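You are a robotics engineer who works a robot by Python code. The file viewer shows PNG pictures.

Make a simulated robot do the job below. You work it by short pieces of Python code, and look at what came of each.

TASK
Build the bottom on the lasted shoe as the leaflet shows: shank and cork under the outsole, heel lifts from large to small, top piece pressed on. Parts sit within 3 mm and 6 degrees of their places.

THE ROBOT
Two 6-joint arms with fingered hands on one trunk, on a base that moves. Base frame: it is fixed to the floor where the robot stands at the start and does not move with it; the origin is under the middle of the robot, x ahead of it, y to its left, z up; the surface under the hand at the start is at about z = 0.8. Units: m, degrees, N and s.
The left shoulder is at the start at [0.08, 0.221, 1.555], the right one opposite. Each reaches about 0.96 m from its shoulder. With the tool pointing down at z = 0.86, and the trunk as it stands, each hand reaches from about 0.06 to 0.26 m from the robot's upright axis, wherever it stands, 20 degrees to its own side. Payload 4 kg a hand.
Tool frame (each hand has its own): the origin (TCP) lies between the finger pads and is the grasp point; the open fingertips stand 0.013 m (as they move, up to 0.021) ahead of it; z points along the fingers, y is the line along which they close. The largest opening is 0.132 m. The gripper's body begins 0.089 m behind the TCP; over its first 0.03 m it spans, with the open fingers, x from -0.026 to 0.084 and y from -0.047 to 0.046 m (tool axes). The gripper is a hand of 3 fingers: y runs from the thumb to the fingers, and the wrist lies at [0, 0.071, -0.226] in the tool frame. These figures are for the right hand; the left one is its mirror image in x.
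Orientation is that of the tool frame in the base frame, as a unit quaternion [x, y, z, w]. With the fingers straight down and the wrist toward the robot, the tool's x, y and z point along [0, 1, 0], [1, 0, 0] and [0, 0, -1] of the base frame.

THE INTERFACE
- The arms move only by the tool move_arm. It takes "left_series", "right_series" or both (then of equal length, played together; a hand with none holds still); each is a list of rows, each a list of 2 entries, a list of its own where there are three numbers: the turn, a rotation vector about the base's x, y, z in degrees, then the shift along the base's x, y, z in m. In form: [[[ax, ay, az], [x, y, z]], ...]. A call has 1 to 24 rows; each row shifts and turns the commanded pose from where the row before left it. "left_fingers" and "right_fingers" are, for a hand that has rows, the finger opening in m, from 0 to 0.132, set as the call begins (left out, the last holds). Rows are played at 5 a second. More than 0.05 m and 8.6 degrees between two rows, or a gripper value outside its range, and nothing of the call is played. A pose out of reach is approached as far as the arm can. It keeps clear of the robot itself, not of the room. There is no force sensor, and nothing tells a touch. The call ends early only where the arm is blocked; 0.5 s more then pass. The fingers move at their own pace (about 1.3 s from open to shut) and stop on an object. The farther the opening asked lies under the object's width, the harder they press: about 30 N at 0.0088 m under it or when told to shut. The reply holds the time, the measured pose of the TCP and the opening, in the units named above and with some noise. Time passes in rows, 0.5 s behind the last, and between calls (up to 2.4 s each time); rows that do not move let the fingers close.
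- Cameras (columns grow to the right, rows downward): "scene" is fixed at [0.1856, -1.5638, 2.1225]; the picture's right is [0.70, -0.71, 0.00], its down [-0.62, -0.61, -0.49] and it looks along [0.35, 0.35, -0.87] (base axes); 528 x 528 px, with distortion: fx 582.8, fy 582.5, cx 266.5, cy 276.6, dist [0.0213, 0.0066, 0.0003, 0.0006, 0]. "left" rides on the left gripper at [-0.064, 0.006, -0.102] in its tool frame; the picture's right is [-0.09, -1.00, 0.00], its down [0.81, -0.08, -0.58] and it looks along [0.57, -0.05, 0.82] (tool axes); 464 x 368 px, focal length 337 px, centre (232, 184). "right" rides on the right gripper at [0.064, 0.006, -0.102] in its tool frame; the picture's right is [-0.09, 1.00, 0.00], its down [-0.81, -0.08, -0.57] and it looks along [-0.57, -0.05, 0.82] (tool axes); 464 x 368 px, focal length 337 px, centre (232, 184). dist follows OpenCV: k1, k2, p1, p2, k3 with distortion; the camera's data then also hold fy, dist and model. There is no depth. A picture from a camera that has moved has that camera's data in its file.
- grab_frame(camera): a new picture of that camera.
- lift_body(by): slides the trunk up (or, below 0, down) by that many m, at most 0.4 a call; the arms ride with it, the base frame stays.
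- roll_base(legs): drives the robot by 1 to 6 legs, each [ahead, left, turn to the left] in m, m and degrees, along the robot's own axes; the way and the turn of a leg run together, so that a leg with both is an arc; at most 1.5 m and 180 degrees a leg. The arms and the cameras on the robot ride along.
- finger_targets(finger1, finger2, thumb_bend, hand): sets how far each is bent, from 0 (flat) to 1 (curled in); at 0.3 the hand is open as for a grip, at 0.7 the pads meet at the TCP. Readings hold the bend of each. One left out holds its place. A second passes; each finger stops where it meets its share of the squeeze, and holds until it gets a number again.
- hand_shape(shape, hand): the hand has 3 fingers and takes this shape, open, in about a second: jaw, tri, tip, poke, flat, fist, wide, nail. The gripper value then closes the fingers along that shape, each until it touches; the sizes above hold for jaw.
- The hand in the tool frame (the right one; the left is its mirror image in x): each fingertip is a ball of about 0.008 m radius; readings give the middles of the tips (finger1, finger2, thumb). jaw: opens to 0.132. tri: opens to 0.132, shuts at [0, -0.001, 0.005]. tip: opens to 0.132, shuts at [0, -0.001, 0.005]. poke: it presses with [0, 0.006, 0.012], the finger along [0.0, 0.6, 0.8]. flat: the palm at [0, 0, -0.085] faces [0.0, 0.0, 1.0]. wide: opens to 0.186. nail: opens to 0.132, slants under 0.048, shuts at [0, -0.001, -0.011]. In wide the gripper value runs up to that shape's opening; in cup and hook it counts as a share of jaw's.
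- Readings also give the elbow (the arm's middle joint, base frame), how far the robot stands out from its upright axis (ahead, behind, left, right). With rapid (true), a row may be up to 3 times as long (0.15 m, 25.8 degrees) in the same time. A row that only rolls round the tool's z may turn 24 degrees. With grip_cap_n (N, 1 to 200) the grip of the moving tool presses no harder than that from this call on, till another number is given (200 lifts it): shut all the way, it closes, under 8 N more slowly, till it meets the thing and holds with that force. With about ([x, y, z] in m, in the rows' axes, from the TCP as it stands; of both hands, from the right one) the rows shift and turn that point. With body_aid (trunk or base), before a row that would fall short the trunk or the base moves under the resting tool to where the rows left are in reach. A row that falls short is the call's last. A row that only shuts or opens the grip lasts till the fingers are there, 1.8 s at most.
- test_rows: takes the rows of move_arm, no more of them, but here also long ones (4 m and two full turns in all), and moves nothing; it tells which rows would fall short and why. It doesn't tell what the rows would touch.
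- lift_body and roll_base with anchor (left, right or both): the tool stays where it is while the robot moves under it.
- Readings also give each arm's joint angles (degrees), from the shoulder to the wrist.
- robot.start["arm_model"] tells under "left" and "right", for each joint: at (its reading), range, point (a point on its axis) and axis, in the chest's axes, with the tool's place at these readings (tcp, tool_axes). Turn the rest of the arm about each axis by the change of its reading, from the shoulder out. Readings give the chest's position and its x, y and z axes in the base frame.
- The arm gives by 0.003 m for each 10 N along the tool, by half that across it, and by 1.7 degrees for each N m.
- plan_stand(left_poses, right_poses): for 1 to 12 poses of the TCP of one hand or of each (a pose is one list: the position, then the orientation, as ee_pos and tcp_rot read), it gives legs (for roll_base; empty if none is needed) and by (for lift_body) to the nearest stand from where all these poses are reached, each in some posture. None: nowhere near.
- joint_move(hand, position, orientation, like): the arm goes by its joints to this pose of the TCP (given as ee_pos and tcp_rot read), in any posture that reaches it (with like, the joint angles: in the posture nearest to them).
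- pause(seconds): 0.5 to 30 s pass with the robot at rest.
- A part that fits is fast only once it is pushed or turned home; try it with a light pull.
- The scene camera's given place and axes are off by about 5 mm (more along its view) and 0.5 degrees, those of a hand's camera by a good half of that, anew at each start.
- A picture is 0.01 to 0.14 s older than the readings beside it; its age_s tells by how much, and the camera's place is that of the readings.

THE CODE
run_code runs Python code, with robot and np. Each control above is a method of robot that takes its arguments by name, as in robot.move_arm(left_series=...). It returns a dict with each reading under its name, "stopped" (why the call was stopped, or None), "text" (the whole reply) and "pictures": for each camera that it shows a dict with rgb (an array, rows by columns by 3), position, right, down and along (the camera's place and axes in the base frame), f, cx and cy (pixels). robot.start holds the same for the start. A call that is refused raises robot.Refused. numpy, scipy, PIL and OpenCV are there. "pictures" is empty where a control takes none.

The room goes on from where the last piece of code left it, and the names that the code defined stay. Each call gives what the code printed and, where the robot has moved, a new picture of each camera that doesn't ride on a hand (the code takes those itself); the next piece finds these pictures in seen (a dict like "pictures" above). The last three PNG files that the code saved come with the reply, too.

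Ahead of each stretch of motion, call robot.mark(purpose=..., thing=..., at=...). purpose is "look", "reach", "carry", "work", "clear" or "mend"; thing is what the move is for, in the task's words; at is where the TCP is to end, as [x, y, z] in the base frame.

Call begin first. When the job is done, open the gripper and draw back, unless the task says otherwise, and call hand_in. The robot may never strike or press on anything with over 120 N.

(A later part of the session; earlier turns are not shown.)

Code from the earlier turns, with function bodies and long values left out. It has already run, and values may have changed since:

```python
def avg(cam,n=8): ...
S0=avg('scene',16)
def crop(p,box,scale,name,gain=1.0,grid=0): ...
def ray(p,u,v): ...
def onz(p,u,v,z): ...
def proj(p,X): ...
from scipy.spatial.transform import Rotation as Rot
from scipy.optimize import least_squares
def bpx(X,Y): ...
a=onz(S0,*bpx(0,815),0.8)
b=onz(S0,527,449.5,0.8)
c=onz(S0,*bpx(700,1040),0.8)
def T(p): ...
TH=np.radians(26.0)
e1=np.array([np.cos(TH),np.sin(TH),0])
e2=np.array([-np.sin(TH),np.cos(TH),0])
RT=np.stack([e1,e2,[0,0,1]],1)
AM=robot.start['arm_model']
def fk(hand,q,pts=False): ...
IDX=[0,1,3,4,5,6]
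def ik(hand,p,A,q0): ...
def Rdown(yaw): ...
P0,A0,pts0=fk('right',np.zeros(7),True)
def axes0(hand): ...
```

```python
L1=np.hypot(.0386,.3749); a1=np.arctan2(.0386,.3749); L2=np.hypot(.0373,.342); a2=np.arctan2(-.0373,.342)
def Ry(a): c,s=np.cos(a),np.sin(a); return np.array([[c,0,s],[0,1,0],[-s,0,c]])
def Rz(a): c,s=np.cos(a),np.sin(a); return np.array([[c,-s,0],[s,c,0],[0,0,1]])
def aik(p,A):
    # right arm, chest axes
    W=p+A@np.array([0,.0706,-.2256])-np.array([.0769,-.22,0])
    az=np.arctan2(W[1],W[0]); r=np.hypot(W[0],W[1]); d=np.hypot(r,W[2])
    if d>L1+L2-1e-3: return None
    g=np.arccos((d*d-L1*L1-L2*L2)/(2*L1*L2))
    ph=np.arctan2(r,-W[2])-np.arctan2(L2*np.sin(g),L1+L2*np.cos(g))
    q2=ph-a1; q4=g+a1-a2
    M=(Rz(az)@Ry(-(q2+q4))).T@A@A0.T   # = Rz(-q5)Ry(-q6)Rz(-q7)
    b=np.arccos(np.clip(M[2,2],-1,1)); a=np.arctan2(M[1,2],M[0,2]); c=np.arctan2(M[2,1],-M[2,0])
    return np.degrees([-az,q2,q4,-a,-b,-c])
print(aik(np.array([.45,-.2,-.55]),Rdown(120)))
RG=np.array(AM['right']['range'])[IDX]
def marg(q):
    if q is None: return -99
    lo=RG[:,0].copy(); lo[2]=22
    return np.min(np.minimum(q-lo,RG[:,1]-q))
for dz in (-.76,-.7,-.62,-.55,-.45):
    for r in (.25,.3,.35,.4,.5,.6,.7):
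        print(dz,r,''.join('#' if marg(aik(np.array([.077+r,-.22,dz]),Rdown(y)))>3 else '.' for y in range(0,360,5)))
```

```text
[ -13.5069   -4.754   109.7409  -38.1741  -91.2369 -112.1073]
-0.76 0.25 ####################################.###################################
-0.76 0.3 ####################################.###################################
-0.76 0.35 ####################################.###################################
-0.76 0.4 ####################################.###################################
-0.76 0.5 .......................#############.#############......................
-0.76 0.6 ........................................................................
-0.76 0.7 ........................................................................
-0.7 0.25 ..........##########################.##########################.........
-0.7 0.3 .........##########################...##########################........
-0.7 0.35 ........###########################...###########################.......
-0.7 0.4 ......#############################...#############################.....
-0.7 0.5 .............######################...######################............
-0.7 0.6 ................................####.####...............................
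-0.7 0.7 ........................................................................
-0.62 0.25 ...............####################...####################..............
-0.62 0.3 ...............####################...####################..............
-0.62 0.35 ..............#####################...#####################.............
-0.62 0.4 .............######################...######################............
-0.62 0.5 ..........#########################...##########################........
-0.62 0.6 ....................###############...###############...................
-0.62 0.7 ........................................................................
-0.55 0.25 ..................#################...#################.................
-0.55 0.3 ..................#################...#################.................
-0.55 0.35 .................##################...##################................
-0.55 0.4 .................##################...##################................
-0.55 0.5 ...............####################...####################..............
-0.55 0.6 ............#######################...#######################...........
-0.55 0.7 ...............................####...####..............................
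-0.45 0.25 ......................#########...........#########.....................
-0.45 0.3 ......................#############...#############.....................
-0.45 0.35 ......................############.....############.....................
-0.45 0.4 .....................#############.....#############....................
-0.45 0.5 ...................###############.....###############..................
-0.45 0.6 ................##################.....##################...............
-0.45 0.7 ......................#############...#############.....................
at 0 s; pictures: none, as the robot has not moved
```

```python
parts=dict(shank=((.157,-1.19,.835),-80,(.033,-1.53,.93),(90,270)),cork=((.157,-1.35,.825),-86,(.05,-1.635,.92),(90,270)),sole=((.255,-1.25,.85),-83,(.033,-1.54,.93),(90,270)),
 brown=((.022,-1.248,.812),-38,(.028,-1.465,.94),(90,270)),tan=((.033,-1.376,.812),-163,(.028,-1.465,.95),(90,270)),orange=((.365,-1.731,.812),-78,(.028,-1.465,.96),(90,270)),black=((.272,-1.484,.812),-123,(.028,-1.465,.965),(90,270)))
US=-84
MIR=np.diag([1,-1,1.])
def aikT(hand,p,yaw,st,h):
    pc=np.array(p)-np.array([st[0],st[1],h])
    if hand=='left': pc=pc*[1,-1,1]; yaw=-yaw
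    return aik(pc,Rdown(yaw))
def score(hand,n,st,h,g):
    p,u,pl,_=parts[n]
    qs=[aikT(hand,p,u+g,st,h),aikT(hand,np.add(p,[0,0,.1]),u+g,st,h),aikT(hand,np.add(pl,[0,0,.07]),US+g,st,h),aikT(hand,pl,US+g,st,h)]
    if any(q is None for q in qs): return -99
    if max(q[5] for q in qs)-min(q[5] for q in qs)>180: return -98
    return min(marg(q) for q in qs)
for hand,ys in (('right',np.arange(-.9,-1.61,-.1)),('left',np.arange(-1.3,-1.91,-.1))):
  for sy in ys:
    print(hand,round(sy,2))
    for h in (1.55,1.48,1.42,1.36,1.3):
        s=''
        for n in parts:
            b=max((score(hand,n,(-.39,sy),h,g),g) for g in parts[n][3])
            s+=f' {n}:{b[0]:4.0f}/{b[1]:3d}'
        print('  ',h,s)
```

```text
:   5/270 cork:  13/270 sole:   5/270 brown:  -4/270 tan: -38/ 90 orange: -99/270 black: -98/270
right -1.0
   1.55  shank:   1/270 cork:  20/270 sole:   7/270 brown:  36/270 tan: -19/ 90 orange: -99/270 black: -99/270
   1.48  shank:  -0/270 cork:  16/270 sole:   4/270 brown:  26/270 tan: -28/ 90 orange: -99/270 black: -99/270
   1.42  shank:  -1/270 cork:  14/270 sole:   3/270 brown:  17/270 tan: -34/ 90 orange: -99/270 black: -98/270
   1.36  shank:  -2/270 cork:  11/270 sole:   2/270 brown:   8/270 tan: -40/ 90 orange: -99/270 black: -98/270
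   1.3  shank:  -3/270 cork:   8/270 sole:   1/270 brown:  -1/270 tan: -98/270 orange: -99/270 black: -98/270
right -1.1
   1.55  shank: -98/270 cork:   3/270 sole: -98/270 brown:  27/270 tan: -26/ 90 orange: -99/270 black: -99/270
   1.48  shank: -28/ 90 cork:   2/270 sole: -98/270 brown:  21/270 tan: -36/ 90 orange: -99/270 black: -98/270
   1.42  shank: -35/ 90 cork:   1/270 sole: -98/270 brown:  15/270 tan: -43/ 90 orange: -99/270 black: -98/270
   1.36  shank: -41/ 90 cork:  -0/270 sole: -40/ 90 brown:   9/270 tan: -48/ 90 orange: -99/270 black: -98/270
   1.3  shank: -46/ 90 cork:  -1/270 sole: -44/ 90 brown:  -2/270 tan: -98/270 orange: -99/270 black: -98/270
right -1.2
   1.55  shank: -98/270 cork: -98/270 sole: -98/270 brown:  10/270 tan: -31/ 90 orange: -99/270 black: -99/270
   1.48  shank: -98/270 cork: -26/ 90 sole: -98/270 brown:   7/270 tan: -42/ 90 orange: -99/270 black: -98/270
   1.42  shank: -44/ 90 cork: -34/ 90 sole: -98/270 brown:   5/270 tan: -51/ 90 orange: -99/270 black: -98/270
   1.36  shank: -50/ 90 cork: -40/ 90 sole: -98/270 brown:   2/270 tan: -57/ 90 orange: -99/270 black: -98/270
   1.3  shank: -52/ 90 cork: -46/ 90 sole: -52/ 90 brown:  -2/270 tan: -98/270 orange: -99/270 black: -98/270
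right -1.3
   1.55  shank: -98/270 cork: -98/270 sole: -99/270 brown: -30/ 90 tan:  -4/270 orange: -99/270 black: -99/270
   1.48  shank: -98/270 cork: -33/ 90 sole: -98/270 brown: -42/ 90 tan:  -5/270 orange: -99/270 black:  -5/270
   1.42  shank: -98/270 cork: -41/ 90 sole: -98/270 brown: -51/ 90 tan:  -5/270 orange: -99/270 black:  -5/270
   1.36  shank: -58/ 90 cork: -48/ 90 sole: -98/270 brown: -61/ 90 tan:  -8/270 orange: -99/270 black:  -6/270
   1.3  shank: -59/ 90 cork: -52/ 90 sole: -98/270 brown: -98/270 tan: -15/270 orange: -98/270 black:  -7/270
right -1.4
   1.55  shank: -99/270 cork: -98/270 sole: -99/270 brown: -98/270 tan:  10/270 orange: -99/270 black: -99/270
   1.48  shank:   2/270 cork: -98/270 sole: -99/270 brown: -98/270 tan:   1/270 orange: -99/270 black:  11/270
   1.42  shank:   0/270 cork: -47/ 90 sole:  -1/270 brown: -46/ 90 tan:  -7/270 orange: -99/270 black:   8/270
   1.36  shank:  -1/270 cork: -56/ 90 sole:  -2/270 brown: -53/ 90 tan: -13/270 orange: -98/270 black:   5/270
   1.3  shank:  -3/270 cork: -60/ 90 sole:  -4/270 brown: -55/ 90 tan: -19/270 orange: -98/270 black:  -5/270
right -1.5
   1.55  shank: -99/270 cork: -99/270 sole: -99/270 brown: -99/270 tan: -23/ 90 orange: -99/270 black: -99/270
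   1.48  shank: -99/270 cork:   0/270 sole: -99/270 brown:  -4/270 tan:  -0/270 orange: -99/270 black: -99/270
   1.42  shank: -99/270 cork:  -1/270 sole: -99/270 brown:  -5/270 tan:  -8/270 orange: -98/270 black:  14/270
   1.36  shank:  -4/270 cork:  -2/270 sole: -99/270 brown:  -5/270 tan: -15/270 orange: -98/270 black:   7/270
   1.3  shank:   2/270 cork:  -3/270 sole:   2/270 brown:  -5/270 tan: -21/270 orange: -98/270 black:  -2/270
right -1.6
   1.55  shank: -99/270 cork: -99/270 sole: -99/270 brown: -99/270 tan: -99/270 orange: -99/270 black: -99/270
   1.48  shank: -99/270 cork: -99/270 sole: -99/270 brown: -99/270 tan: -23/ 90 orange: -99/270 black: -99/270
   1.42  shank: -99/270 cork:   4/270 sole: -99/270 brown:   2/270 tan:  -3/270 orange: -99/270 black: -99/270
   1.36  shank: -99/270 cork:   9/270 sole: -99/270 brown:   1/270 tan: -11/270 orange: -98/270 black: -99/270
   1.3  shank: -99/270 cork:   5/270 sole: -99/270 brown:   0/270 tan: -18/270 orange: -98/270 black:   2/270
left -1.3
   1.55  shank:  24/270 cork: -99/270 sole:  10/270 brown:  25/270 tan: -98/270 orange: -99/270 black: -99/270
   1.48  shank:  20/270 cork:   2/270 sole:  21/270 brown:  16/270 tan: -15/ 90 orange: -99/270 black: -99/270
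   1.42  shank:  17/270 cork:  23/270 sole:  18/270 brown:   9/270 tan: -23/ 90 orange: -99/270 black: -99/270
   1.36  shank:  13/270 cork:  23/270 sole:  13/270 brown:   1/270 tan: -31/ 90 orange: -99/270 black:  -6/270
   1.3  shank:   7/270 cork:  17/270 sole:   7/270 brown:  -6/270 tan: -38/ 90 orange: -99/270 black:  -6/270
left -1.4
   1.55  shank:   8/270 cork:  26/270 sole:  12/270 brown:  34/270 tan: -16/ 90 orange: -99/270 black: -99/270
   1.48  shank:   6/270 cork:  22/270 sole:   9/270 brown:  24/270 tan: -24/ 90 orange: -99/270 black: -99/270
   1.42  shank:   4/270 cork:  18/270 sole:   8/270 brown:  16/270 tan: -31/ 90 orange: -99/270 black: -98/270
   1.36  shank:   3/270 cork:  15/270 sole:   6/270 brown:   8/270 tan: -36/ 90 orange: -99/270 black: -98/270
   1.3  shank:   1/270 cork:  10/270 sole:   3/270 brown:  -1/270 tan: -98/270 orange: -99/270 black: -98/270
left -1.5
   1.55  shank: -98/270 cork:  10/270 sole:  -2/270 brown:  33/270 tan: -23/ 90 orange: -99/270 black: -99/270
   1.48  shank: -25/ 90 cork:   8/270 sole:  -3/270 brown:  25/270 tan: -33/ 90 orange: -99/270 black: -98/270
   1.42  shank: -32/ 90 cork:   6/270 sole:  -4/270 brown:  18/270 tan: -40/ 90 orange: -99/270 black: -98/270
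   1.36  shank: -39/ 90 cork:   4/270 sole:  -4/270 brown:   8/270 tan: -45/ 90 orange: -99/270 black: -98/270
   1.3  shank: -47/ 90 cork:   3/270 sole:  -4/270 brown:  -2/270 tan: -98/270 orange: -99/270 black: -98/270
left -1.6
   1.55  shank: -98/270 cork:  -7/270 sole: -98/270 brown:  18/270 tan: -29/ 90 orange: -99/270 black: -99/270
   1.48  shank: -33/ 90 cork:  -8/270 sole: -98/270 brown:  14/270 tan: -40/ 90 orange: -99/270 black: -98/270
   1.42  shank: -40/ 90 cork:  -8/270 sole: -98/270 brown:  11/270 tan: -48/ 90 orange: -99/270 black: -98/270
   1.36  shank: -46/ 90 cork:  -8/270 sole: -46/ 90 brown:   6/270 tan: -54/ 90 orange: -99/270 black: -98/270
   1.3  shank: -49/ 90 cork:  -8/270 sole: -48/ 90 brown:  -2/270 tan: -98/270 orange: -99/270 black: -54/ 90
left -1.7
   1.55  shank: -98/270 cork: -98/270 sole: -99/270 brown:  -3/270 tan: -32/ 90 orange: -99/270 black: -99/270
   1.48  shank: -98/270 cork: -31/ 90 sole: -98/270 brown:  -4/270 tan: -44/ 90 orange: -99/270 black: -98/270
   1.42  shank: -48/ 90 cork: -38/ 90 sole: -98/270 brown:  -5/270 tan: -53/ 90 orange: -99/270 black: -98/270
   1.36  shank: -55/ 90 cork: -45/ 90 sole: -98/270 brown:  -5/270 tan: -62/ 90 orange: -99/270 black: -98/270
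   1.3  shank: -57/ 90 cork: -49/ 90 sole: -56/ 90 brown:  -6/270 tan: -98/270 orange:  -6/270 black: -98/270
left -1.8
   1.55  shank: -99/270 cork: -98/270 sole: -99/270 brown: -98/270 tan:   8/270 orange: -99/270 black: -99/270
   1.48  shank:  -5/270 cork: -98/270 sole:  -7/270 brown: -40/ 90 tan:   2/270 orange: -99/270 black:   5/270
   1.42  shank:  -6/270 cork: -45/ 90 sole:  -7/270 brown: -49/ 90 tan:  -5/270 orange: -99/270 black:   3/270
   1.36  shank:  -6/270 cork: -53/ 90 sole:  -8/270 brown: -56/ 90 tan: -12/270 orange: -98/270 black:   1/270
   1.3  shank:  -7/270 cork: -57/ 90 sole:  -8/270 brown: -57/ 90 tan: -18/270 orange: -98/270 black:  -6/270
left -1.9
   1.55  shank: -99/270 cork:  -7/270 sole: -99/270 brown:  -8/270 tan:   8/270 orange: -99/270 black: -99/270
   1.48  shank: -99/270 cork:  -7/270 sole: -99/270 brown:  -8/270 tan:  -0/270 orange: -99/270 black: -99/270
   1.42  shank:  -3/270 cork:  -7/270 sole: -99/270 brown:  -8/270 tan:  -8/270 orange: -99/270 black:  14/270
   1.36  shank:   6/270 cork:  -7/270 sole:   5/270 brown:  -8/270 tan: -15/270 orange: -98/270 black:   7/270
   1.3  shank:   2/270 cork:  -7/270 sole:   2/270 brown:  -8/270 tan: -20/270 orange: -98/270 black:  -3/270
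at 0 s; pictures: none, as the robot has not moved
```

```python
def aikT(hand,p,yaw,st,h):
    hd=st[2] if len(st)>2 else 0
    pc=Rz(-np.radians(hd))@(np.array(p)-np.array([st[0],st[1],h])); yaw=yaw-hd
    if hand=='left': pc=pc*[1,-1,1]; yaw=-yaw
    return aik(pc,Rdown(yaw))
HS=(1.57,1.52,1.47,1.42,1.37,1.32,1.27)
def score2(hand,n,st,g):
    p,u,pl,_=parts[n]
    A=[];B=[]
    for h in HS:
        qa=[aikT(hand,p,u+g,st,h),aikT(hand,np.add(p,[0,0,.05]),u+g,st,h)]
        qb=[aikT(hand,np.add(pl,[0,0,.06]),US+g,st,h),aikT(hand,pl,US+g,st,h)]
        A.append((min(map(marg,qa)),h,np.sign(qa[0][5]) if qa[0] is not None else 0))
        B.append((min(map(marg,qb)),h,np.sign(qb[0][5]) if qb[0] is not None else 0))
    best=(-99,0,0)
    for a in A:
        for b in B:
            if a[2]==b[2]!=0:
                s=min(a[0],b[0])-(3 if a[1]!=b[1] else 0)
                if s>best[0]: best=(s,a[1],b[1])
    return best
res=[]
for hd in (-30,-15,0,15,30):
  for sy in np.arange(-.95,-1.65,-.05):
    st=(-.39,sy,hd); row={}
    for n in parts:
        row[n]=max((round(score2(hand,n,st,g)[0]),hand[0],g)+score2(hand,n,st,g)[1:] for hand in ('left','right') for g in ((90,270) if n in('shank','cork','sole') else (0,90,180,270)))
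    res.append((min(v[0] for v in row.values()),st,row))
res.sort(key=lambda r:-r[0])
for r in res[:14]: print(r[0],np.round(r[1],2),r[2])
ps=[robot.grab_frame(camera='right') for _ in range(4)]
print([p['pictures']['right']['position'] for p in ps],[p['pictures']['right']['along'] for p in ps], ps[0]['text'], ps[0]['taken'])
```

```text
6 [-0.39 -1.55 15.  ] {'shank': (28, 'r', 270, 1.27, 1.57), 'cork': (10, 'r', 270, 1.52, 1.52), 'sole': (24, 'r', 270, 1.27, 1.57), 'brown': (27, 'l', 180, 1.57, 1.57), 'tan': (10, 'r', 270, 1.52, 1.52), 'orange': (6, 'r', 0, 1.32, 1.57), 'black': (29, 'r', 270, 1.37, 1.57)}
6 [-0.39 -1.55 30.  ] {'shank': (25, 'r', 270, 1.37, 1.57), 'cork': (6, 'r', 270, 1.57, 1.57), 'sole': (24, 'r', 270, 1.37, 1.57), 'brown': (28, 'l', 180, 1.57, 1.57), 'tan': (13, 'r', 270, 1.57, 1.57), 'orange': (8, 'r', 0, 1.42, 1.42), 'black': (27, 'r', 0, 1.52, 1.57)}
6 [-0.39 -1.6  30.  ] {'shank': (29, 'r', 270, 1.27, 1.57), 'cork': (17, 'r', 270, 1.52, 1.52), 'sole': (28, 'r', 270, 1.27, 1.57), 'brown': (24, 'l', 180, 1.57, 1.57), 'tan': (6, 'r', 270, 1.52, 1.52), 'orange': (12, 'r', 0, 1.42, 1.42), 'black': (31, 'r', 270, 1.42, 1.57)}
5 [-0.39 -1.5  15.  ] {'shank': (21, 'r', 270, 1.37, 1.57), 'cork': (16, 'l', 270, 1.57, 1.57), 'sole': (20, 'r', 270, 1.37, 1.57), 'brown': (32, 'l', 270, 1.57, 1.57), 'tan': (10, 'r', 270, 1.57, 1.57), 'orange': (5, 'r', 0, 1.32, 1.57), 'black': (28, 'r', 270, 1.42, 1.57)}
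3 [-0.39 -1.5  30.  ] {'shank': (20, 'r', 270, 1.47, 1.57), 'cork': (12, 'l', 270, 1.52, 1.52), 'sole': (18, 'r', 270, 1.47, 1.57), 'brown': (32, 'l', 180, 1.57, 1.57), 'tan': (12, 'r', 270, 1.57, 1.57), 'orange': (3, 'r', 0, 1.37, 1.57), 'black': (22, 'r', 0, 1.52, 1.57)}
2 [-0.39 -1.3  30.  ] {'shank': (22, 'l', 270, 1.47, 1.47), 'cork': (4, 'l', 270, 1.27, 1.27), 'sole': (18, 'l', 270, 1.32, 1.32), 'brown': (31, 'l', 270, 1.52, 1.52), 'tan': (2, 'l', 180, 1.42, 1.42), 'orange': (7, 'r', 180, 1.37, 1.57), 'black': (4, 'r', 180, 1.52, 1.57)}
2 [-0.39 -1.45 30.  ] {'shank': (7, 'r', 270, 1.52, 1.52), 'cork': (16, 'l', 270, 1.47, 1.47), 'sole': (6, 'l', 270, 1.42, 1.42), 'brown': (35, 'l', 180, 1.57, 1.57), 'tan': (13, 'r', 270, 1.57, 1.57), 'orange': (2, 'r', 0, 1.37, 1.57), 'black': (19, 'r', 0, 1.57, 1.57)}
1 [-0.39 -1.3  15.  ] {'shank': (27, 'l', 270, 1.52, 1.52), 'cork': (23, 'l', 270, 1.27, 1.27), 'sole': (23, 'l', 270, 1.42, 1.42), 'brown': (31, 'l', 270, 1.52, 1.52), 'tan': (5, 'l', 180, 1.47, 1.47), 'orange': (2, 'r', 180, 1.37, 1.57), 'black': (1, 'r', 0, 1.52, 1.57)}
1 [-0.39 -1.45 15.  ] {'shank': (11, 'r', 270, 1.47, 1.57), 'cork': (20, 'l', 270, 1.52, 1.52), 'sole': (9, 'r', 270, 1.47, 1.57), 'brown': (38, 'l', 270, 1.57, 1.57), 'tan': (16, 'r', 270, 1.57, 1.57), 'orange': (1, 'r', 0, 1.32, 1.57), 'black': (22, 'r', 270, 1.47, 1.57)}
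-1 [-0.39 -1.3   0.  ] {'shank': (30, 'l', 270, 1.57, 1.57), 'cork': (25, 'l', 270, 1.37, 1.37), 'sole': (24, 'l', 270, 1.47, 1.47), 'brown': (34, 'l', 270, 1.57, 1.57), 'tan': (9, 'l', 180, 1.52, 1.52), 'orange': (-1, 'r', 180, 1.27, 1.57), 'black': (5, 'r', 0, 1.47, 1.57)}
-1 [-0.39 -1.2  30.  ] {'shank': (17, 'l', 270, 1.27, 1.27), 'cork': (-1, 'r', 270, 1.57, 1.57), 'sole': (11, 'l', 270, 1.27, 1.27), 'brown': (26, 'r', 180, 1.57, 1.57), 'tan': (0, 'l', 180, 1.32, 1.32), 'orange': (20, 'r', 180, 1.27, 1.57), 'black': (9, 'r', 180, 1.47, 1.57)}
-2 [-0.39 -1.4  15.  ] {'shank': (14, 'l', 270, 1.57, 1.57), 'cork': (25, 'l', 270, 1.52, 1.47), 'sole': (13, 'l', 270, 1.47, 1.47), 'brown': (41, 'l', 270, 1.57, 1.57), 'tan': (17, 'r', 270, 1.57, 1.57), 'orange': (-2, 'r', 0, 1.27, 1.57), 'black': (14, 'r', 270, 1.52, 1.52)}
-3 [-0.39 -1.35  0.  ] {'shank': (21, 'l', 270, 1.57, 1.57), 'cork': (31, 'l', 270, 1.47, 1.47), 'sole': (21, 'l', 270, 1.52, 1.52), 'brown': (37, 'l', 270, 1.57, 1.57), 'tan': (9, 'l', 180, 1.57, 1.57), 'orange': (-3, 'r', 180, 1.27, 1.57), 'black': (10, 'r', 0, 1.47, 1.57)}
-3 [-0.39 -1.35 15.  ] {'shank': (23, 'l', 270, 1.57, 1.57), 'cork': (25, 'l', 270, 1.47, 1.37), 'sole': (19, 'l', 270, 1.47, 1.47), 'brown': (36, 'l', 270, 1.57, 1.57), 'tan': (5, 'r', 270, 1.57, 1.57), 'orange': (-3, 'r', 180, 1.37, 1.57), 'black': (7, 'r', 0, 1.52, 1.57)}
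[array([ 0.5749, -0.3353,  1.0438]), array([ 0.5749, -0.3353,  1.0438]), array([ 0.5749, -0.3353,  1.0438]), array([ 0.5749, -0.3353,  1.0438])] [array([-0.0531, -0.5727, -0.818 ]), array([-0.0531, -0.5727, -0.818 ]), array([-0.0531, -0.5727, -0.818 ]), array([-0.0531, -0.5727, -0.818 ])] taken
at 0 s; pictures: none, as the robot has not moved
```

```python
def sc(n,st,h,g):
    p,u,pl,_=parts[n]
    qa=[aikT('right',p,u+g,st,h),aikT('right',np.add(p,[0,0,.04]),u+g,st,h)]
    qb=[aikT('right',np.add(pl,[0,0,.07]),US+g,st,h),aikT('right',pl,US+g,st,h)]
    sg=lambda q: '?' if q is None else 'AB'[int(q[5]>0)]
    return f"{n}{g}:{min(map(marg,qa)):.0f}{sg(qa[0])}/{min(map(marg,qb)):.0f}{sg(qb[1])}"
for st in [(-.39,-.9,30),(-.39,-.95,30),(-.39,-.95,35)]:
    for h in (1.555,1.5,1.45):
        print(st,h,[sc(n,st,h,g) for n,g in (('shank',270),('cork',270),('cork',180),('sole',270),('brown',270),('tan',180))])
for st in [(-.39,-1.15,30),(-.39,-1.2,30),(-.39,-1.15,40),(-.39,-1.2,40)]:
    for h in (1.555,1.5,1.45,1.4,1.35):
        print(st,h,[sc(n,st,h,g) for n,g in (('brown',270),('tan',180),('orange',270),('orange',180),('black',180),('black',0))])
def B(p): return RT@np.asarray(p,float)
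def quat(yawT): return Rot.from_matrix(Rdown(yawT+26)).as_quat().tolist()
print(robot.plan_stand(right_poses=[list(B((.157,-1.19,.835)))+quat(190),list(B((.033,-1.53,.93)))+quat(186)]))
```

```text
(-0.39, -0.9, 30) 1.555 ['shank270:40B/7B', 'cork270:32B/-99?', 'cork180:36A/14A', 'sole270:38B/7B', 'brown270:24B/9B', 'tan180:18A/21A']
(-0.39, -0.9, 30) 1.5 ['shank270:35B/7B', 'cork270:32B/5B', 'cork180:45A/14A', 'sole270:33B/7B', 'brown270:17B/9B', 'tan180:10A/18A']
(-0.39, -0.9, 30) 1.45 ['shank270:31B/7B', 'cork270:32B/5B', 'cork180:41A/13A', 'sole270:29B/7B', 'brown270:10B/9B', 'tan180:3A/15A']
(-0.39, -0.95, 30) 1.555 ['shank270:31B/9B', 'cork270:37B/7B', 'cork180:42A/16A', 'sole270:30B/9B', 'brown270:28B/12B', 'tan180:14A/25A']
(-0.39, -0.95, 30) 1.5 ['shank270:26B/9B', 'cork270:37B/7B', 'cork180:44A/16A', 'sole270:26B/9B', 'brown270:21B/12B', 'tan180:6A/21A']
(-0.39, -0.95, 30) 1.45 ['shank270:23B/9B', 'cork270:37B/7B', 'cork180:37A/14A', 'sole270:23B/9B', 'brown270:15B/12B', 'tan180:-1A/18A']
(-0.39, -0.95, 35) 1.555 ['shank270:35B/2B', 'cork270:29B/-0B', 'cork180:43A/9A', 'sole270:33B/2B', 'brown270:22B/4B', 'tan180:15A/18A']
(-0.39, -0.95, 35) 1.5 ['shank270:30B/2B', 'cork270:29B/-0B', 'cork180:43A/9A', 'sole270:29B/2B', 'brown270:19B/4B', 'tan180:7A/18A']
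(-0.39, -0.95, 35) 1.45 ['shank270:27B/2B', 'cork270:29B/-0B', 'cork180:38A/9A', 'sole270:25B/2B', 'brown270:12B/4B', 'tan180:1A/16A']
(-0.39, -1.15, 30) 1.555 ['brown270:40B/22B', 'tan180:-0A/22A', 'orange270:-99?/19B', 'orange180:-99?/20A', 'black180:-99?/20A', 'black0:-99?/-21B']
(-0.39, -1.15, 30) 1.5 ['brown270:35B/14B', 'tan180:-9A/14A', 'orange270:-99?/12B', 'orange180:-99?/13A', 'black180:11A/12A', 'black0:26B/-28B']
(-0.39, -1.15, 30) 1.45 ['brown270:26B/8B', 'tan180:-17A/8A', 'orange270:-99?/6B', 'orange180:-99?/7A', 'black180:14A/6A', 'black0:28B/-34B']
(-0.39, -1.15, 30) 1.4 ['brown270:17B/2B', 'tan180:-24A/3A', 'orange270:-99?/1B', 'orange180:-99?/2A', 'black180:7A/2A', 'black0:21B/-38B']
(-0.39, -1.15, 30) 1.35 ['brown270:10B/-2B', 'tan180:-32A/-4A', 'orange270:-99?/-3B', 'orange180:-99?/-6A', 'black180:1A/-7A', 'black0:15B/-40B']
(-0.39, -1.2, 30) 1.555 ['brown270:41B/19B', 'tan180:-2A/20A', 'orange270:-99?/16B', 'orange180:-99?/19A', 'black180:-99?/18A', 'black0:10B/-17B']
(-0.39, -1.2, 30) 1.5 ['brown270:35B/10B', 'tan180:-11A/12A', 'orange270:-99?/8B', 'orange180:-99?/11A', 'black180:16A/11A', 'black0:33B/-24B']
(-0.39, -1.2, 30) 1.45 ['brown270:26B/4B', 'tan180:-19A/6A', 'orange270:-99?/1B', 'orange180:-99?/5A', 'black180:10A/5A', 'black0:30B/-30B']
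(-0.39, -1.2, 30) 1.4 ['brown270:18B/-2B', 'tan180:-27A/-0A', 'orange270:-99?/-4B', 'orange180:-99?/-2A', 'black180:3A/-3A', 'black0:23B/-34B']
(-0.39, -1.2, 30) 1.35 ['brown270:10B/-7B', 'tan180:-36A/-9A', 'orange270:4B/-8B', 'orange180:5A/-10A', 'black180:-3A/-11A', 'black0:17B/-37B']
(-0.39, -1.15, 40) 1.555 ['brown270:37B/13B', 'tan180:3A/21A', 'orange270:-99?/13B', 'orange180:-99?/20A', 'black180:-99?/19A', 'black0:-99?/-25B']
(-0.39, -1.15, 40) 1.5 ['brown270:33B/13B', 'tan180:-6A/13A', 'orange270:-99?/13B', 'orange180:-99?/12A', 'black180:19A/11A', 'black0:27B/-32B']
(-0.39, -1.15, 40) 1.45 ['brown270:24B/9B', 'tan180:-13A/7A', 'orange270:-99?/7B', 'orange180:-99?/6A', 'black180:16A/6A', 'black0:24B/-38B']
(-0.39, -1.15, 40) 1.4 ['brown270:16B/4B', 'tan180:-21A/2A', 'orange270:-99?/2B', 'orange180:-99?/1A', 'black180:9A/1A', 'black0:18B/-42B']
(-0.39, -1.15, 40) 1.35 ['brown270:8B/-2B', 'tan180:-28A/-2A', 'orange270:-99?/-5B', 'orange180:-99?/-4A', 'black180:3A/-5A', 'black0:12B/-44B']
(-0.39, -1.2, 40) 1.555 ['brown270:37B/19B', 'tan180:-0A/19A', 'orange270:-99?/16B', 'orange180:-99?/17A', 'black180:-99?/16A', 'black0:14B/-21B']
(-0.39, -1.2, 40) 1.5 ['brown270:33B/11B', 'tan180:-9A/11A', 'orange270:-99?/8B', 'orange180:-99?/9A', 'black180:19A/9A', 'black0:33B/-29B']
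(-0.39, -1.2, 40) 1.45 ['brown270:24B/4B', 'tan180:-17A/4A', 'orange270:-99?/2B', 'orange180:-99?/3A', 'black180:11A/3A', 'black0:26B/-35B']
(-0.39, -1.2, 40) 1.4 ['brown270:15B/-2B', 'tan180:-25A/-1A', 'orange270:-99?/-4B', 'orange180:-99?/-2A', 'black180:5A/-3A', 'black0:20B/-39B']
(-0.39, -1.2, 40) 1.35 ['brown270:7B/-6B', 'tan180:-33A/-5A', 'orange270:1B/-8B', 'orange180:8A/-7A', 'black180:-1A/-8A', 'black0:14B/-40B']
{'stopped': None, 'text': 'legs: [[0.15, -0.975, 0.0]]\nby: -0.1', 'legs': [[0.15, -0.975, 0.0]], 'by': -0.1, 'pictures': {}}
at 0 s; pictures: scene
```

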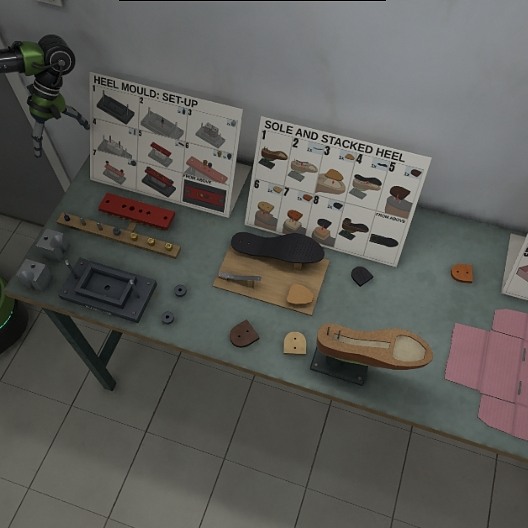

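```python
LAST=robot.start
def show(r):
    global LAST; LAST=r
    x,y,hd=r['robot x, y, heading']
    A=RT.T@Rot.from_quat(r['right_tcp_rot']).as_matrix()
    print('t',r['clock'],'stopped',r['stopped'],'| base T',T([x,y,0])[:2],round(hd-26,1),'| tcp T',T(r['right_ee_pos']),'yaw',round(np.degrees(np.arctan2(A[1,1],A[0,1]))%360,2),'z',A[:,2],'| w',r['right_grip_width'],'| q',r['right_joint angles'],'chest',r['chest position'][2])
def leg_to(tx,ty,hd):
    x,y,h0=LAST['robot x, y, heading']; D=Rz(-np.radians(h0))@(B([tx,ty,0])-[x,y,0]); th=np.radians(hd+26-h0)
    v=Rz(-th/2)@D/(np.sinc(th/2/np.pi))
    return [float(v[0]),float(v[1]),float(np.degrees(th))]
robot.mark(purpose='reach',thing='shank',at=B((.157,-1.2,.835)).tolist())
lg=leg_to(-.45,-.30,25); print(lg)
r=robot.roll_base(legs=[lg]); show(r); print(r['text'])
```

```text
[-0.4613329709804359, -0.31644794402432397, 51.2]
t 3.8 stopped None | base T [-0.4518 -0.306 ] 24.9 | tcp T [ 0.2344 -0.4259  0.9426] yaw 25.1 z [-0.0042  0.0014 -1.    ] | w 0.132 | q [17.8, 37.8, 0.0, 39.5, -12.5, -115.4, -19.2] chest 1.5554
clock: 3.8
left_ee_pos: [-0.2101, -0.0447, 0.9441]
left_tcp_rot: [0.323, 0.913, 0.235, 0.081]
left_grip_width: 0.132
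left_shape: jaw
left_bend: [0.3, 0.3, 0.3]
left_fingertips: [[-0.0116, 0.0743, 0.005], [0.0128, 0.0741, 0.0047], [-0.0006, -0.0752, 0.0036]]
left_joint angles: [-0.1, -21.5, 0.0, 115.3, -0.1, -105.0, 0.1]
left_elbow: [-0.4559, -0.3499, 1.1922]
right_ee_pos: [0.3974, -0.28, 0.9426]
right_tcp_rot: [0.333, 0.943, -0.001, -0.002]
right_grip_width: 0.132
right_shape: jaw
right_bend: [0.3, 0.3, 0.3]
right_fingertips: [[0.0118, 0.074, 0.0054], [-0.0115, 0.0727, 0.0048], [0.0, -0.0746, 0.0038]]
right_joint angles: [17.8, 37.8, 0.0, 39.5, -12.5, -115.4, -19.2]
right_elbow: [0.1693, -0.4076, 1.285]
trunk travel left (down, up): [-0.808, 0.032]
robot x, y, heading: [-0.2719, -0.4731, 50.9]
stands out: [0.702, 0.29, 0.291, 0.45]
chest position: [-0.2673, -0.4698, 1.5554]
chest axes: [[0.6276, 0.7785, -0.0013], [-0.7785, 0.6276, 0.0008], [0.0015, 0.0005, 1.0]]
at 4 s; pictures: scene
```

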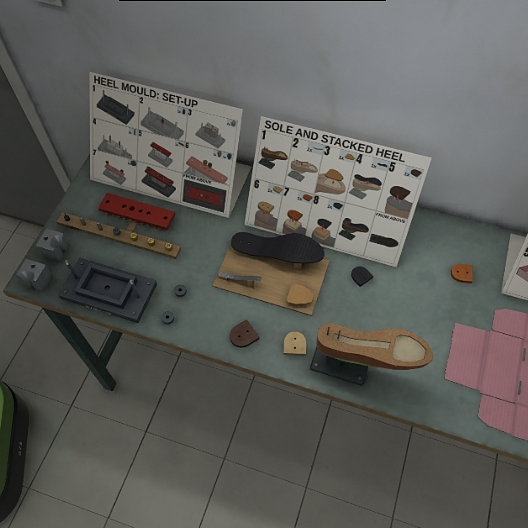

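```python
S1=avg('scene',6)
crop(S1,(0,290,180,528),5,'a.png',2.2,20)
x,y,hd=LAST['robot x, y, heading']
for uv in [(0,381),(12,389),(22,402),(28,418),(27,450),(24,485),(18,505),(5,522)]:
    print(uv,[ (Rz(-np.radians(hd))@(onz(S1,*uv,z)-[x,y,0]))[:2] for z in (.05,.15,.25)])
print(T(onz(S1,112,390,0)),T(onz(S1,116,385,0)),T(onz(S1,104,386,0)))
```

```text
std 0.6624627263659713
(0, 381) [array([ 0.2821, -0.1479]), array([ 0.2416, -0.1911]), array([ 0.201 , -0.2342])]
(12, 389) [array([ 0.2457, -0.1947]), array([ 0.207 , -0.2357]), array([ 0.1682, -0.2766])]
(22, 402) [array([ 0.1917, -0.2356]), array([ 0.1556, -0.2745]), array([ 0.1194, -0.3135])]
(28, 418) [array([ 0.1296, -0.2623]), array([ 0.0964, -0.3   ]), array([ 0.0633, -0.3377])]
(27, 450) [array([ 0.0158, -0.2691]), array([-0.0119, -0.3065]), array([-0.0396, -0.3438])]
(24, 485) [array([-0.1009, -0.2699]), array([-0.123 , -0.3072]), array([-0.145 , -0.3445])]
(18, 505) [array([-0.1629, -0.2563]), array([-0.1819, -0.2943]), array([-0.201 , -0.3322])]
(5, 522) [array([-0.2107, -0.2197]), array([-0.2275, -0.2594]), array([-0.2442, -0.2991])]
[-0.0246 -0.7101  0.    ] [-0.0021 -0.7158  0.    ] [-0.0198 -0.6746  0.    ]
at 4 s; pictures: a.png
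```

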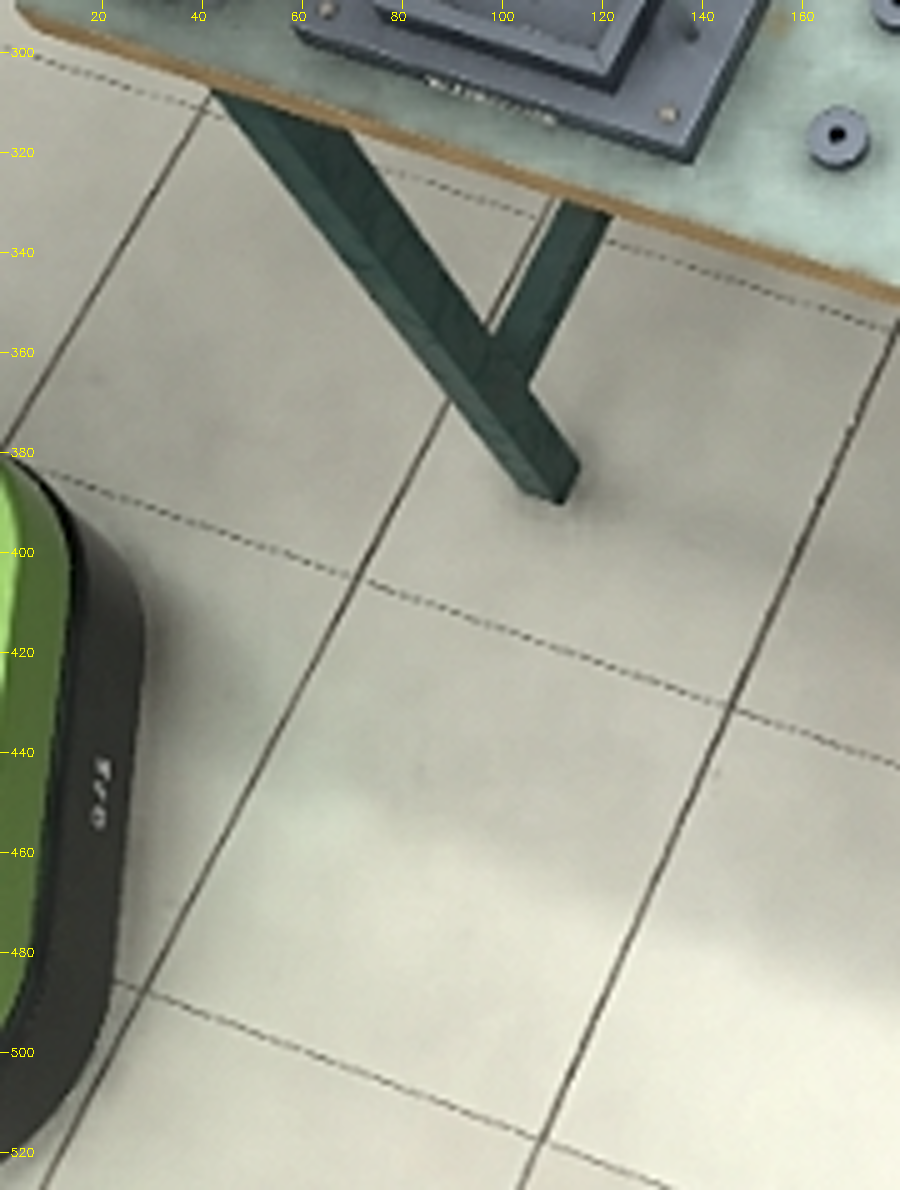

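```python
def chest(r=None):
    r=r or LAST
    return np.array(r['chest position']),np.array(r['chest axes']).T
def qfor(pT,yaw,r=None):
    c,C=chest(r); q=aik(C.T@(B(pT)-c),C.T@Rdown(yaw+26))
    return None if q is None else np.insert(q,2,0)
q1=qfor((.105,-.596,1.03),190); q0=np.array(LAST['right_joint angles']); print(q1)
c,C=chest()
for s in np.linspace(0,1,11):
    P_,A_=fk('right',q0+(q1-q0)*s); p=T(c+C@P_); A=RT.T@C@A_
    print(round(s,1),p,p+A@[0,.082,0],p+A@[0,-.082,0],p+A@[.084,0,-.1])
for h in (1.555,1.53,1.5):
    print(h,[sc(n,(-.40,-.96,25),h,g) for n,g in (('shank',270),('cork',270),('cork',180),('sole',270),('brown',270),('tan',180))])
# leaflet corners: left edge is vertical in e2
for nm,bot,top in (('mould L',(90,179.5),(89.5,72)),('sole L',(245,224.5),(260.5,116)),('sole R',(396.5,267),(431.5,157.5))):
    b=T(onz(S0,*bot,.8)); d=T(ray(S0,*top)); o=T(S0['position']); print(nm,b,o+d*(b[1]-o[1])/d[1])
```

```text
[ 48.3163  -4.0564   0.     113.3354  21.4038 -75.0458 147.672 ]
0.0 [ 0.2333 -0.4266  0.945 ] [ 0.3076 -0.3918  0.945 ] [ 0.159  -0.4613  0.9449] [ 0.1977 -0.3505  1.045 ]
0.1 [ 0.2546 -0.4647  0.939 ] [ 0.3347 -0.4518  0.9514] [ 0.1746 -0.4775  0.9267] [ 0.2263 -0.3713  1.0258]
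0.2 [ 0.2645 -0.5051  0.9407] [ 0.3419 -0.5156  0.9659] [ 0.1872 -0.4946  0.9154] [ 0.2536 -0.4001  1.0176]
0.3 [ 0.262  -0.5446  0.947 ] [ 0.3276 -0.5774  0.9837] [ 0.1963 -0.5119  0.9104] [ 0.2752 -0.4369  1.0197]
0.4 [ 0.2477 -0.5797  0.9556] [ 0.2938 -0.631   1.    ] [ 0.2017 -0.5284  0.9112] [ 0.2869 -0.4799  1.0302]
0.5 [ 0.2244 -0.607   0.9645] [ 0.2451 -0.6708  1.0117] [ 0.2037 -0.5432  0.9173] [ 0.2859 -0.5262  1.0466]
0.6 [ 0.1957 -0.6243  0.973 ] [ 0.1885 -0.6929  1.0175] [ 0.2029 -0.5558  0.9285] [ 0.2713 -0.5721  1.0658]
0.7 [ 0.1661 -0.6307  0.9817] [ 0.132  -0.6956  1.0184] [ 0.2003 -0.5658  0.9451] [ 0.2441 -0.6134  1.085 ]
0.8 [ 0.1397 -0.6266  0.9924] [ 0.0829 -0.6801  1.0176] [ 0.1965 -0.5731  0.9673] [ 0.2071 -0.6464  1.1025]
0.9 [ 0.1193 -0.614   1.0078] [ 0.0465 -0.6498  1.0198] [ 0.192  -0.5781  0.9957] [ 0.1643 -0.6686  1.1175]
1.0 [ 0.1061 -0.5956  1.0307] [ 0.0254 -0.6098  1.0304] [ 0.1869 -0.5814  1.031 ] [ 0.1203 -0.6784  1.1307]
1.555 ['shank270:24B/18B', 'cork270:44B/15B', 'cork180:39A/23A', 'sole270:26B/17B', 'brown270:33B/21B', 'tan180:12A/29A']
1.53 ['shank270:22B/18B', 'cork270:42B/15B', 'cork180:46A/22A', 'sole270:24B/17B', 'brown270:30B/21B', 'tan180:8A/28A']
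1.5 ['shank270:20B/18B', 'cork270:39B/15B', 'cork180:41A/20A', 'sole270:21B/17B', 'brown270:26B/20B', 'tan180:3A/26A']
mould L [ 0.3386 -0.6676  0.8   ] [ 0.4885 -0.6676  1.0619]
sole L [ 0.3314 -1.1425  0.8   ] [ 0.4721 -1.1425  1.0726]
sole R [ 0.329  -1.5658  0.8   ] [ 0.4945 -1.5658  1.0487]
at 4 s; pictures: none, as the robot has not moved
```

```python
r=robot.joint_move(hand='right',position=B((.105,-.596,1.03)).tolist(),orientation=quat(190),like=q1.tolist()); show(r)
if r['stopped'] is None and abs(r['right_ee_pos'][2]-1.03)<.01:
    r=robot.roll_base(legs=[leg_to(-.40,-.96,25)]); show(r)
V={}
def snap(name,n=6,scale=2,gain=1.3):
    p=avg('right',n)
    for k in ('position','right','down','along'): p[k]=np.array(p[k])@RT
    p['r']=LAST; V[name]=p
    crop(p,(0,0,464,368),scale,name+'.png',gain,40)
    return p
p=snap('v1',scale=3)
```

```text
t 8.2 stopped None | base T [-0.4518 -0.306 ] 24.9 | tcp T [ 0.1061 -0.5974  1.0298] yaw 190.0 z [-0.0068  0.0024 -1.    ] | w 0.132 | q [48.8, -3.9, 0.0, 113.4, 21.7, -75.8, 147.4] chest 1.5552
t 11.7 stopped None | base T [-0.4002 -0.9585] 25.1 | tcp T [ 0.1568 -1.2536  1.0292] yaw 189.74 z [-0.0036  0.0048 -1.    ] | w 0.132 | q [48.6, -4.1, 0.0, 113.7, 21.6, -75.8, 147.5] chest 1.5542
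std 4.186221286589407
at 12 s; pictures: scene, v1.png
```

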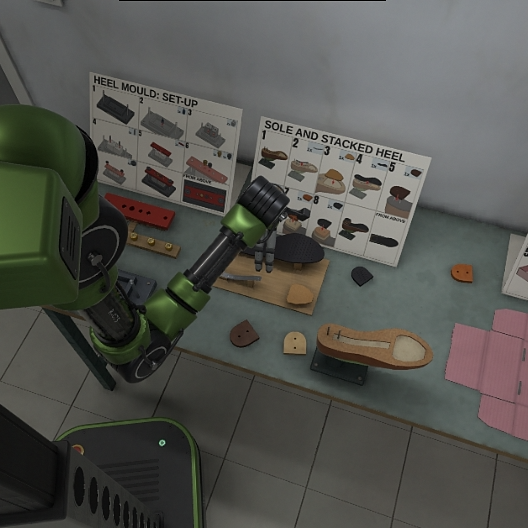

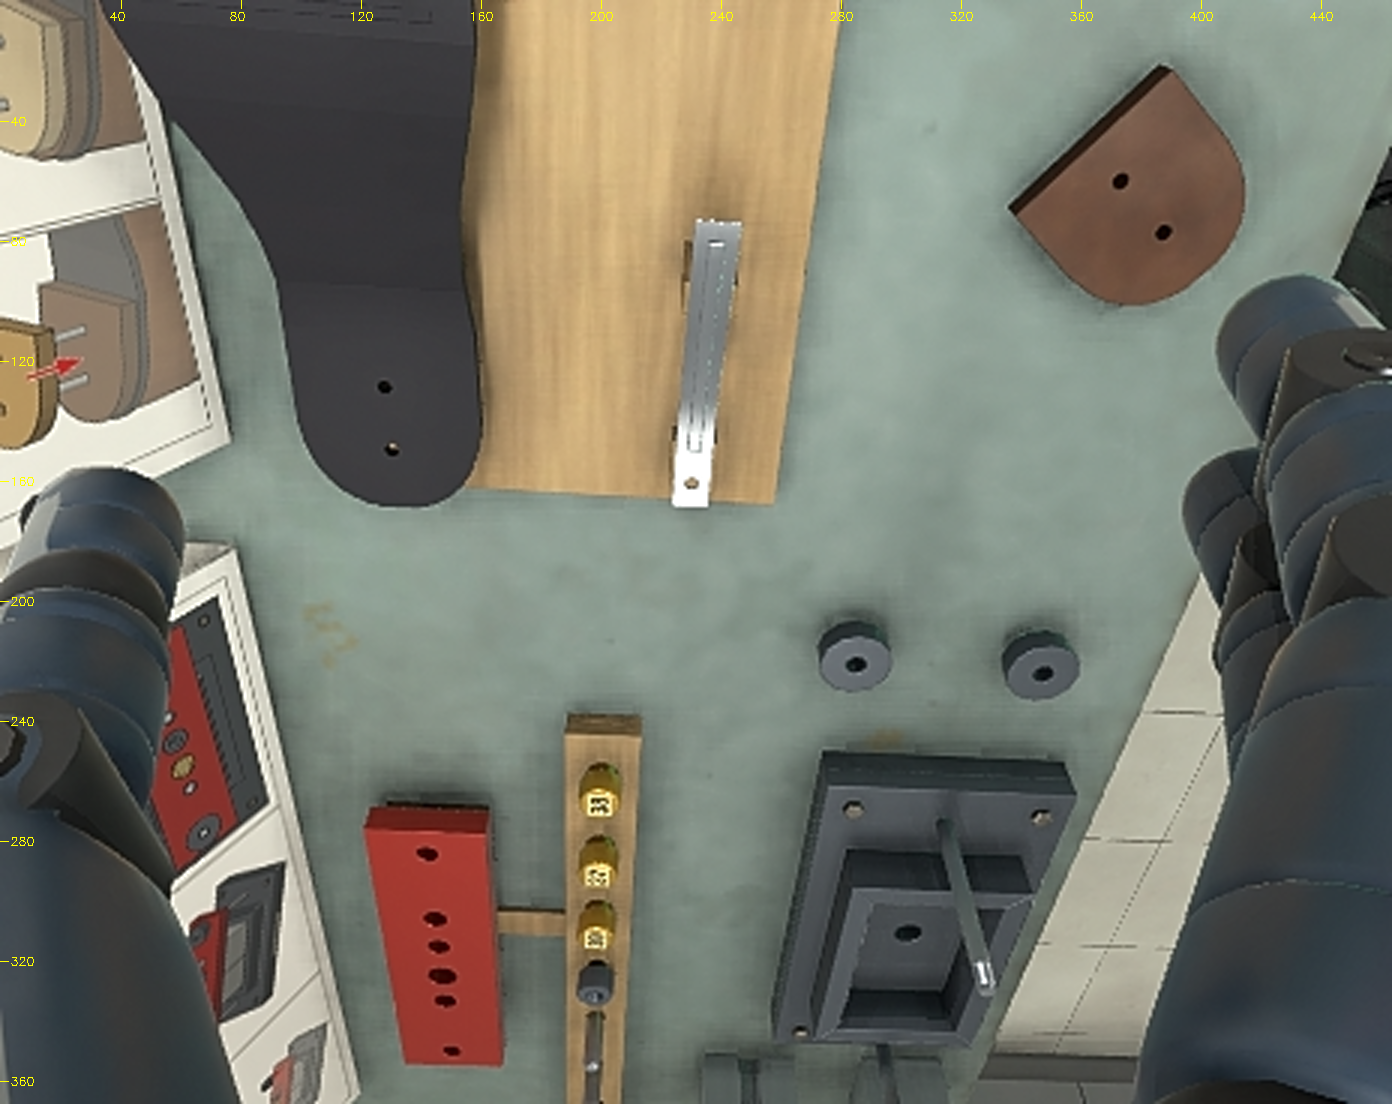

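```python
fr=[robot.grab_frame(camera='right')['pictures']['right']['rgb'].astype(float) for _ in range(5)]
print([f.mean().round(2) for f in fr],[np.abs(f-fr[0]).mean().round(2) for f in fr], np.abs(np.mean(fr,0)-V['v1']['rgb']).mean())
ST=dict(S0)
for k in ('position','right','down','along'): ST[k]=np.array(S0[k])@RT
def tri(obs):
    A=np.zeros((3,3)); b=np.zeros(3)
    for p,(u,v) in obs:
        d=ray(p,u,v); M=np.eye(3)-np.outer(d,d); A+=M; b+=M@p['position']
    X=np.linalg.solve(A,b)
    return X,np.array([proj(p,X)[0]-uv for p,uv in obs]).round(1).tolist()
def u3(X,Y): return (X/3-.5,Y/3-.5)
v1=V['v1']
for n,a,b in (('brown_h1',(205,697),(1163,232)),('brown_h2',(255,667),(1121,181)),('sole_h1',(213,129),(392,450)),('sole_h2',(263,140),(385,387)),('boardA',(47,395),(775,503)),('shank_front',(338,351),(718,221)),('shank_rear',(82,323),(691,506)),('leafBL',(235,22),(230,441))):
    print(n,*tri([(ST,bpx(*a)),(v1,u3(*b))]))
crop(v1,(200,60,280,180),9,'a.png',1.0,10)
crop(v1,(325,10,425,110),10,'b.png',1.6,10)
```

```text
[np.float64(89.93), np.float64(88.94), np.float64(91.07), np.float64(89.55), np.float64(86.68)] [np.float64(0.0), np.float64(1.21), np.float64(1.33), np.float64(0.9), np.float64(3.26)] 1.1037296455938697
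brown_h1 [ 0.008  -1.2352  0.8151] [[-2.0, -1.1], [2.2, -6.3]]
brown_h2 [ 0.0265 -1.2499  0.8158] [[-2.2, -1.1], [2.1, -7.1]]
sole_h1 [ 0.24   -1.1624  0.8634] [[-0.3, -0.7], [1.6, -1.6]]
sole_h2 [ 0.239  -1.1854  0.8672] [[-0.3, -0.7], [1.5, -1.9]]
boardA [ 0.1165 -1.1284  0.8221] [[-0.8, -1.1], [1.7, -2.9]]
shank_front [ 0.1489 -1.2454  0.8716] [[-2.0, -1.3], [2.1, -8.0]]
shank_rear [ 0.147  -1.134   0.8365] [[-0.8, -1.2], [1.9, -3.0]]
leafBL [ 0.2961 -1.1534  0.8552] [[0.1, 0.9], [-2.4, 1.5]]
at 12 s; pictures: a.png, b.png
```

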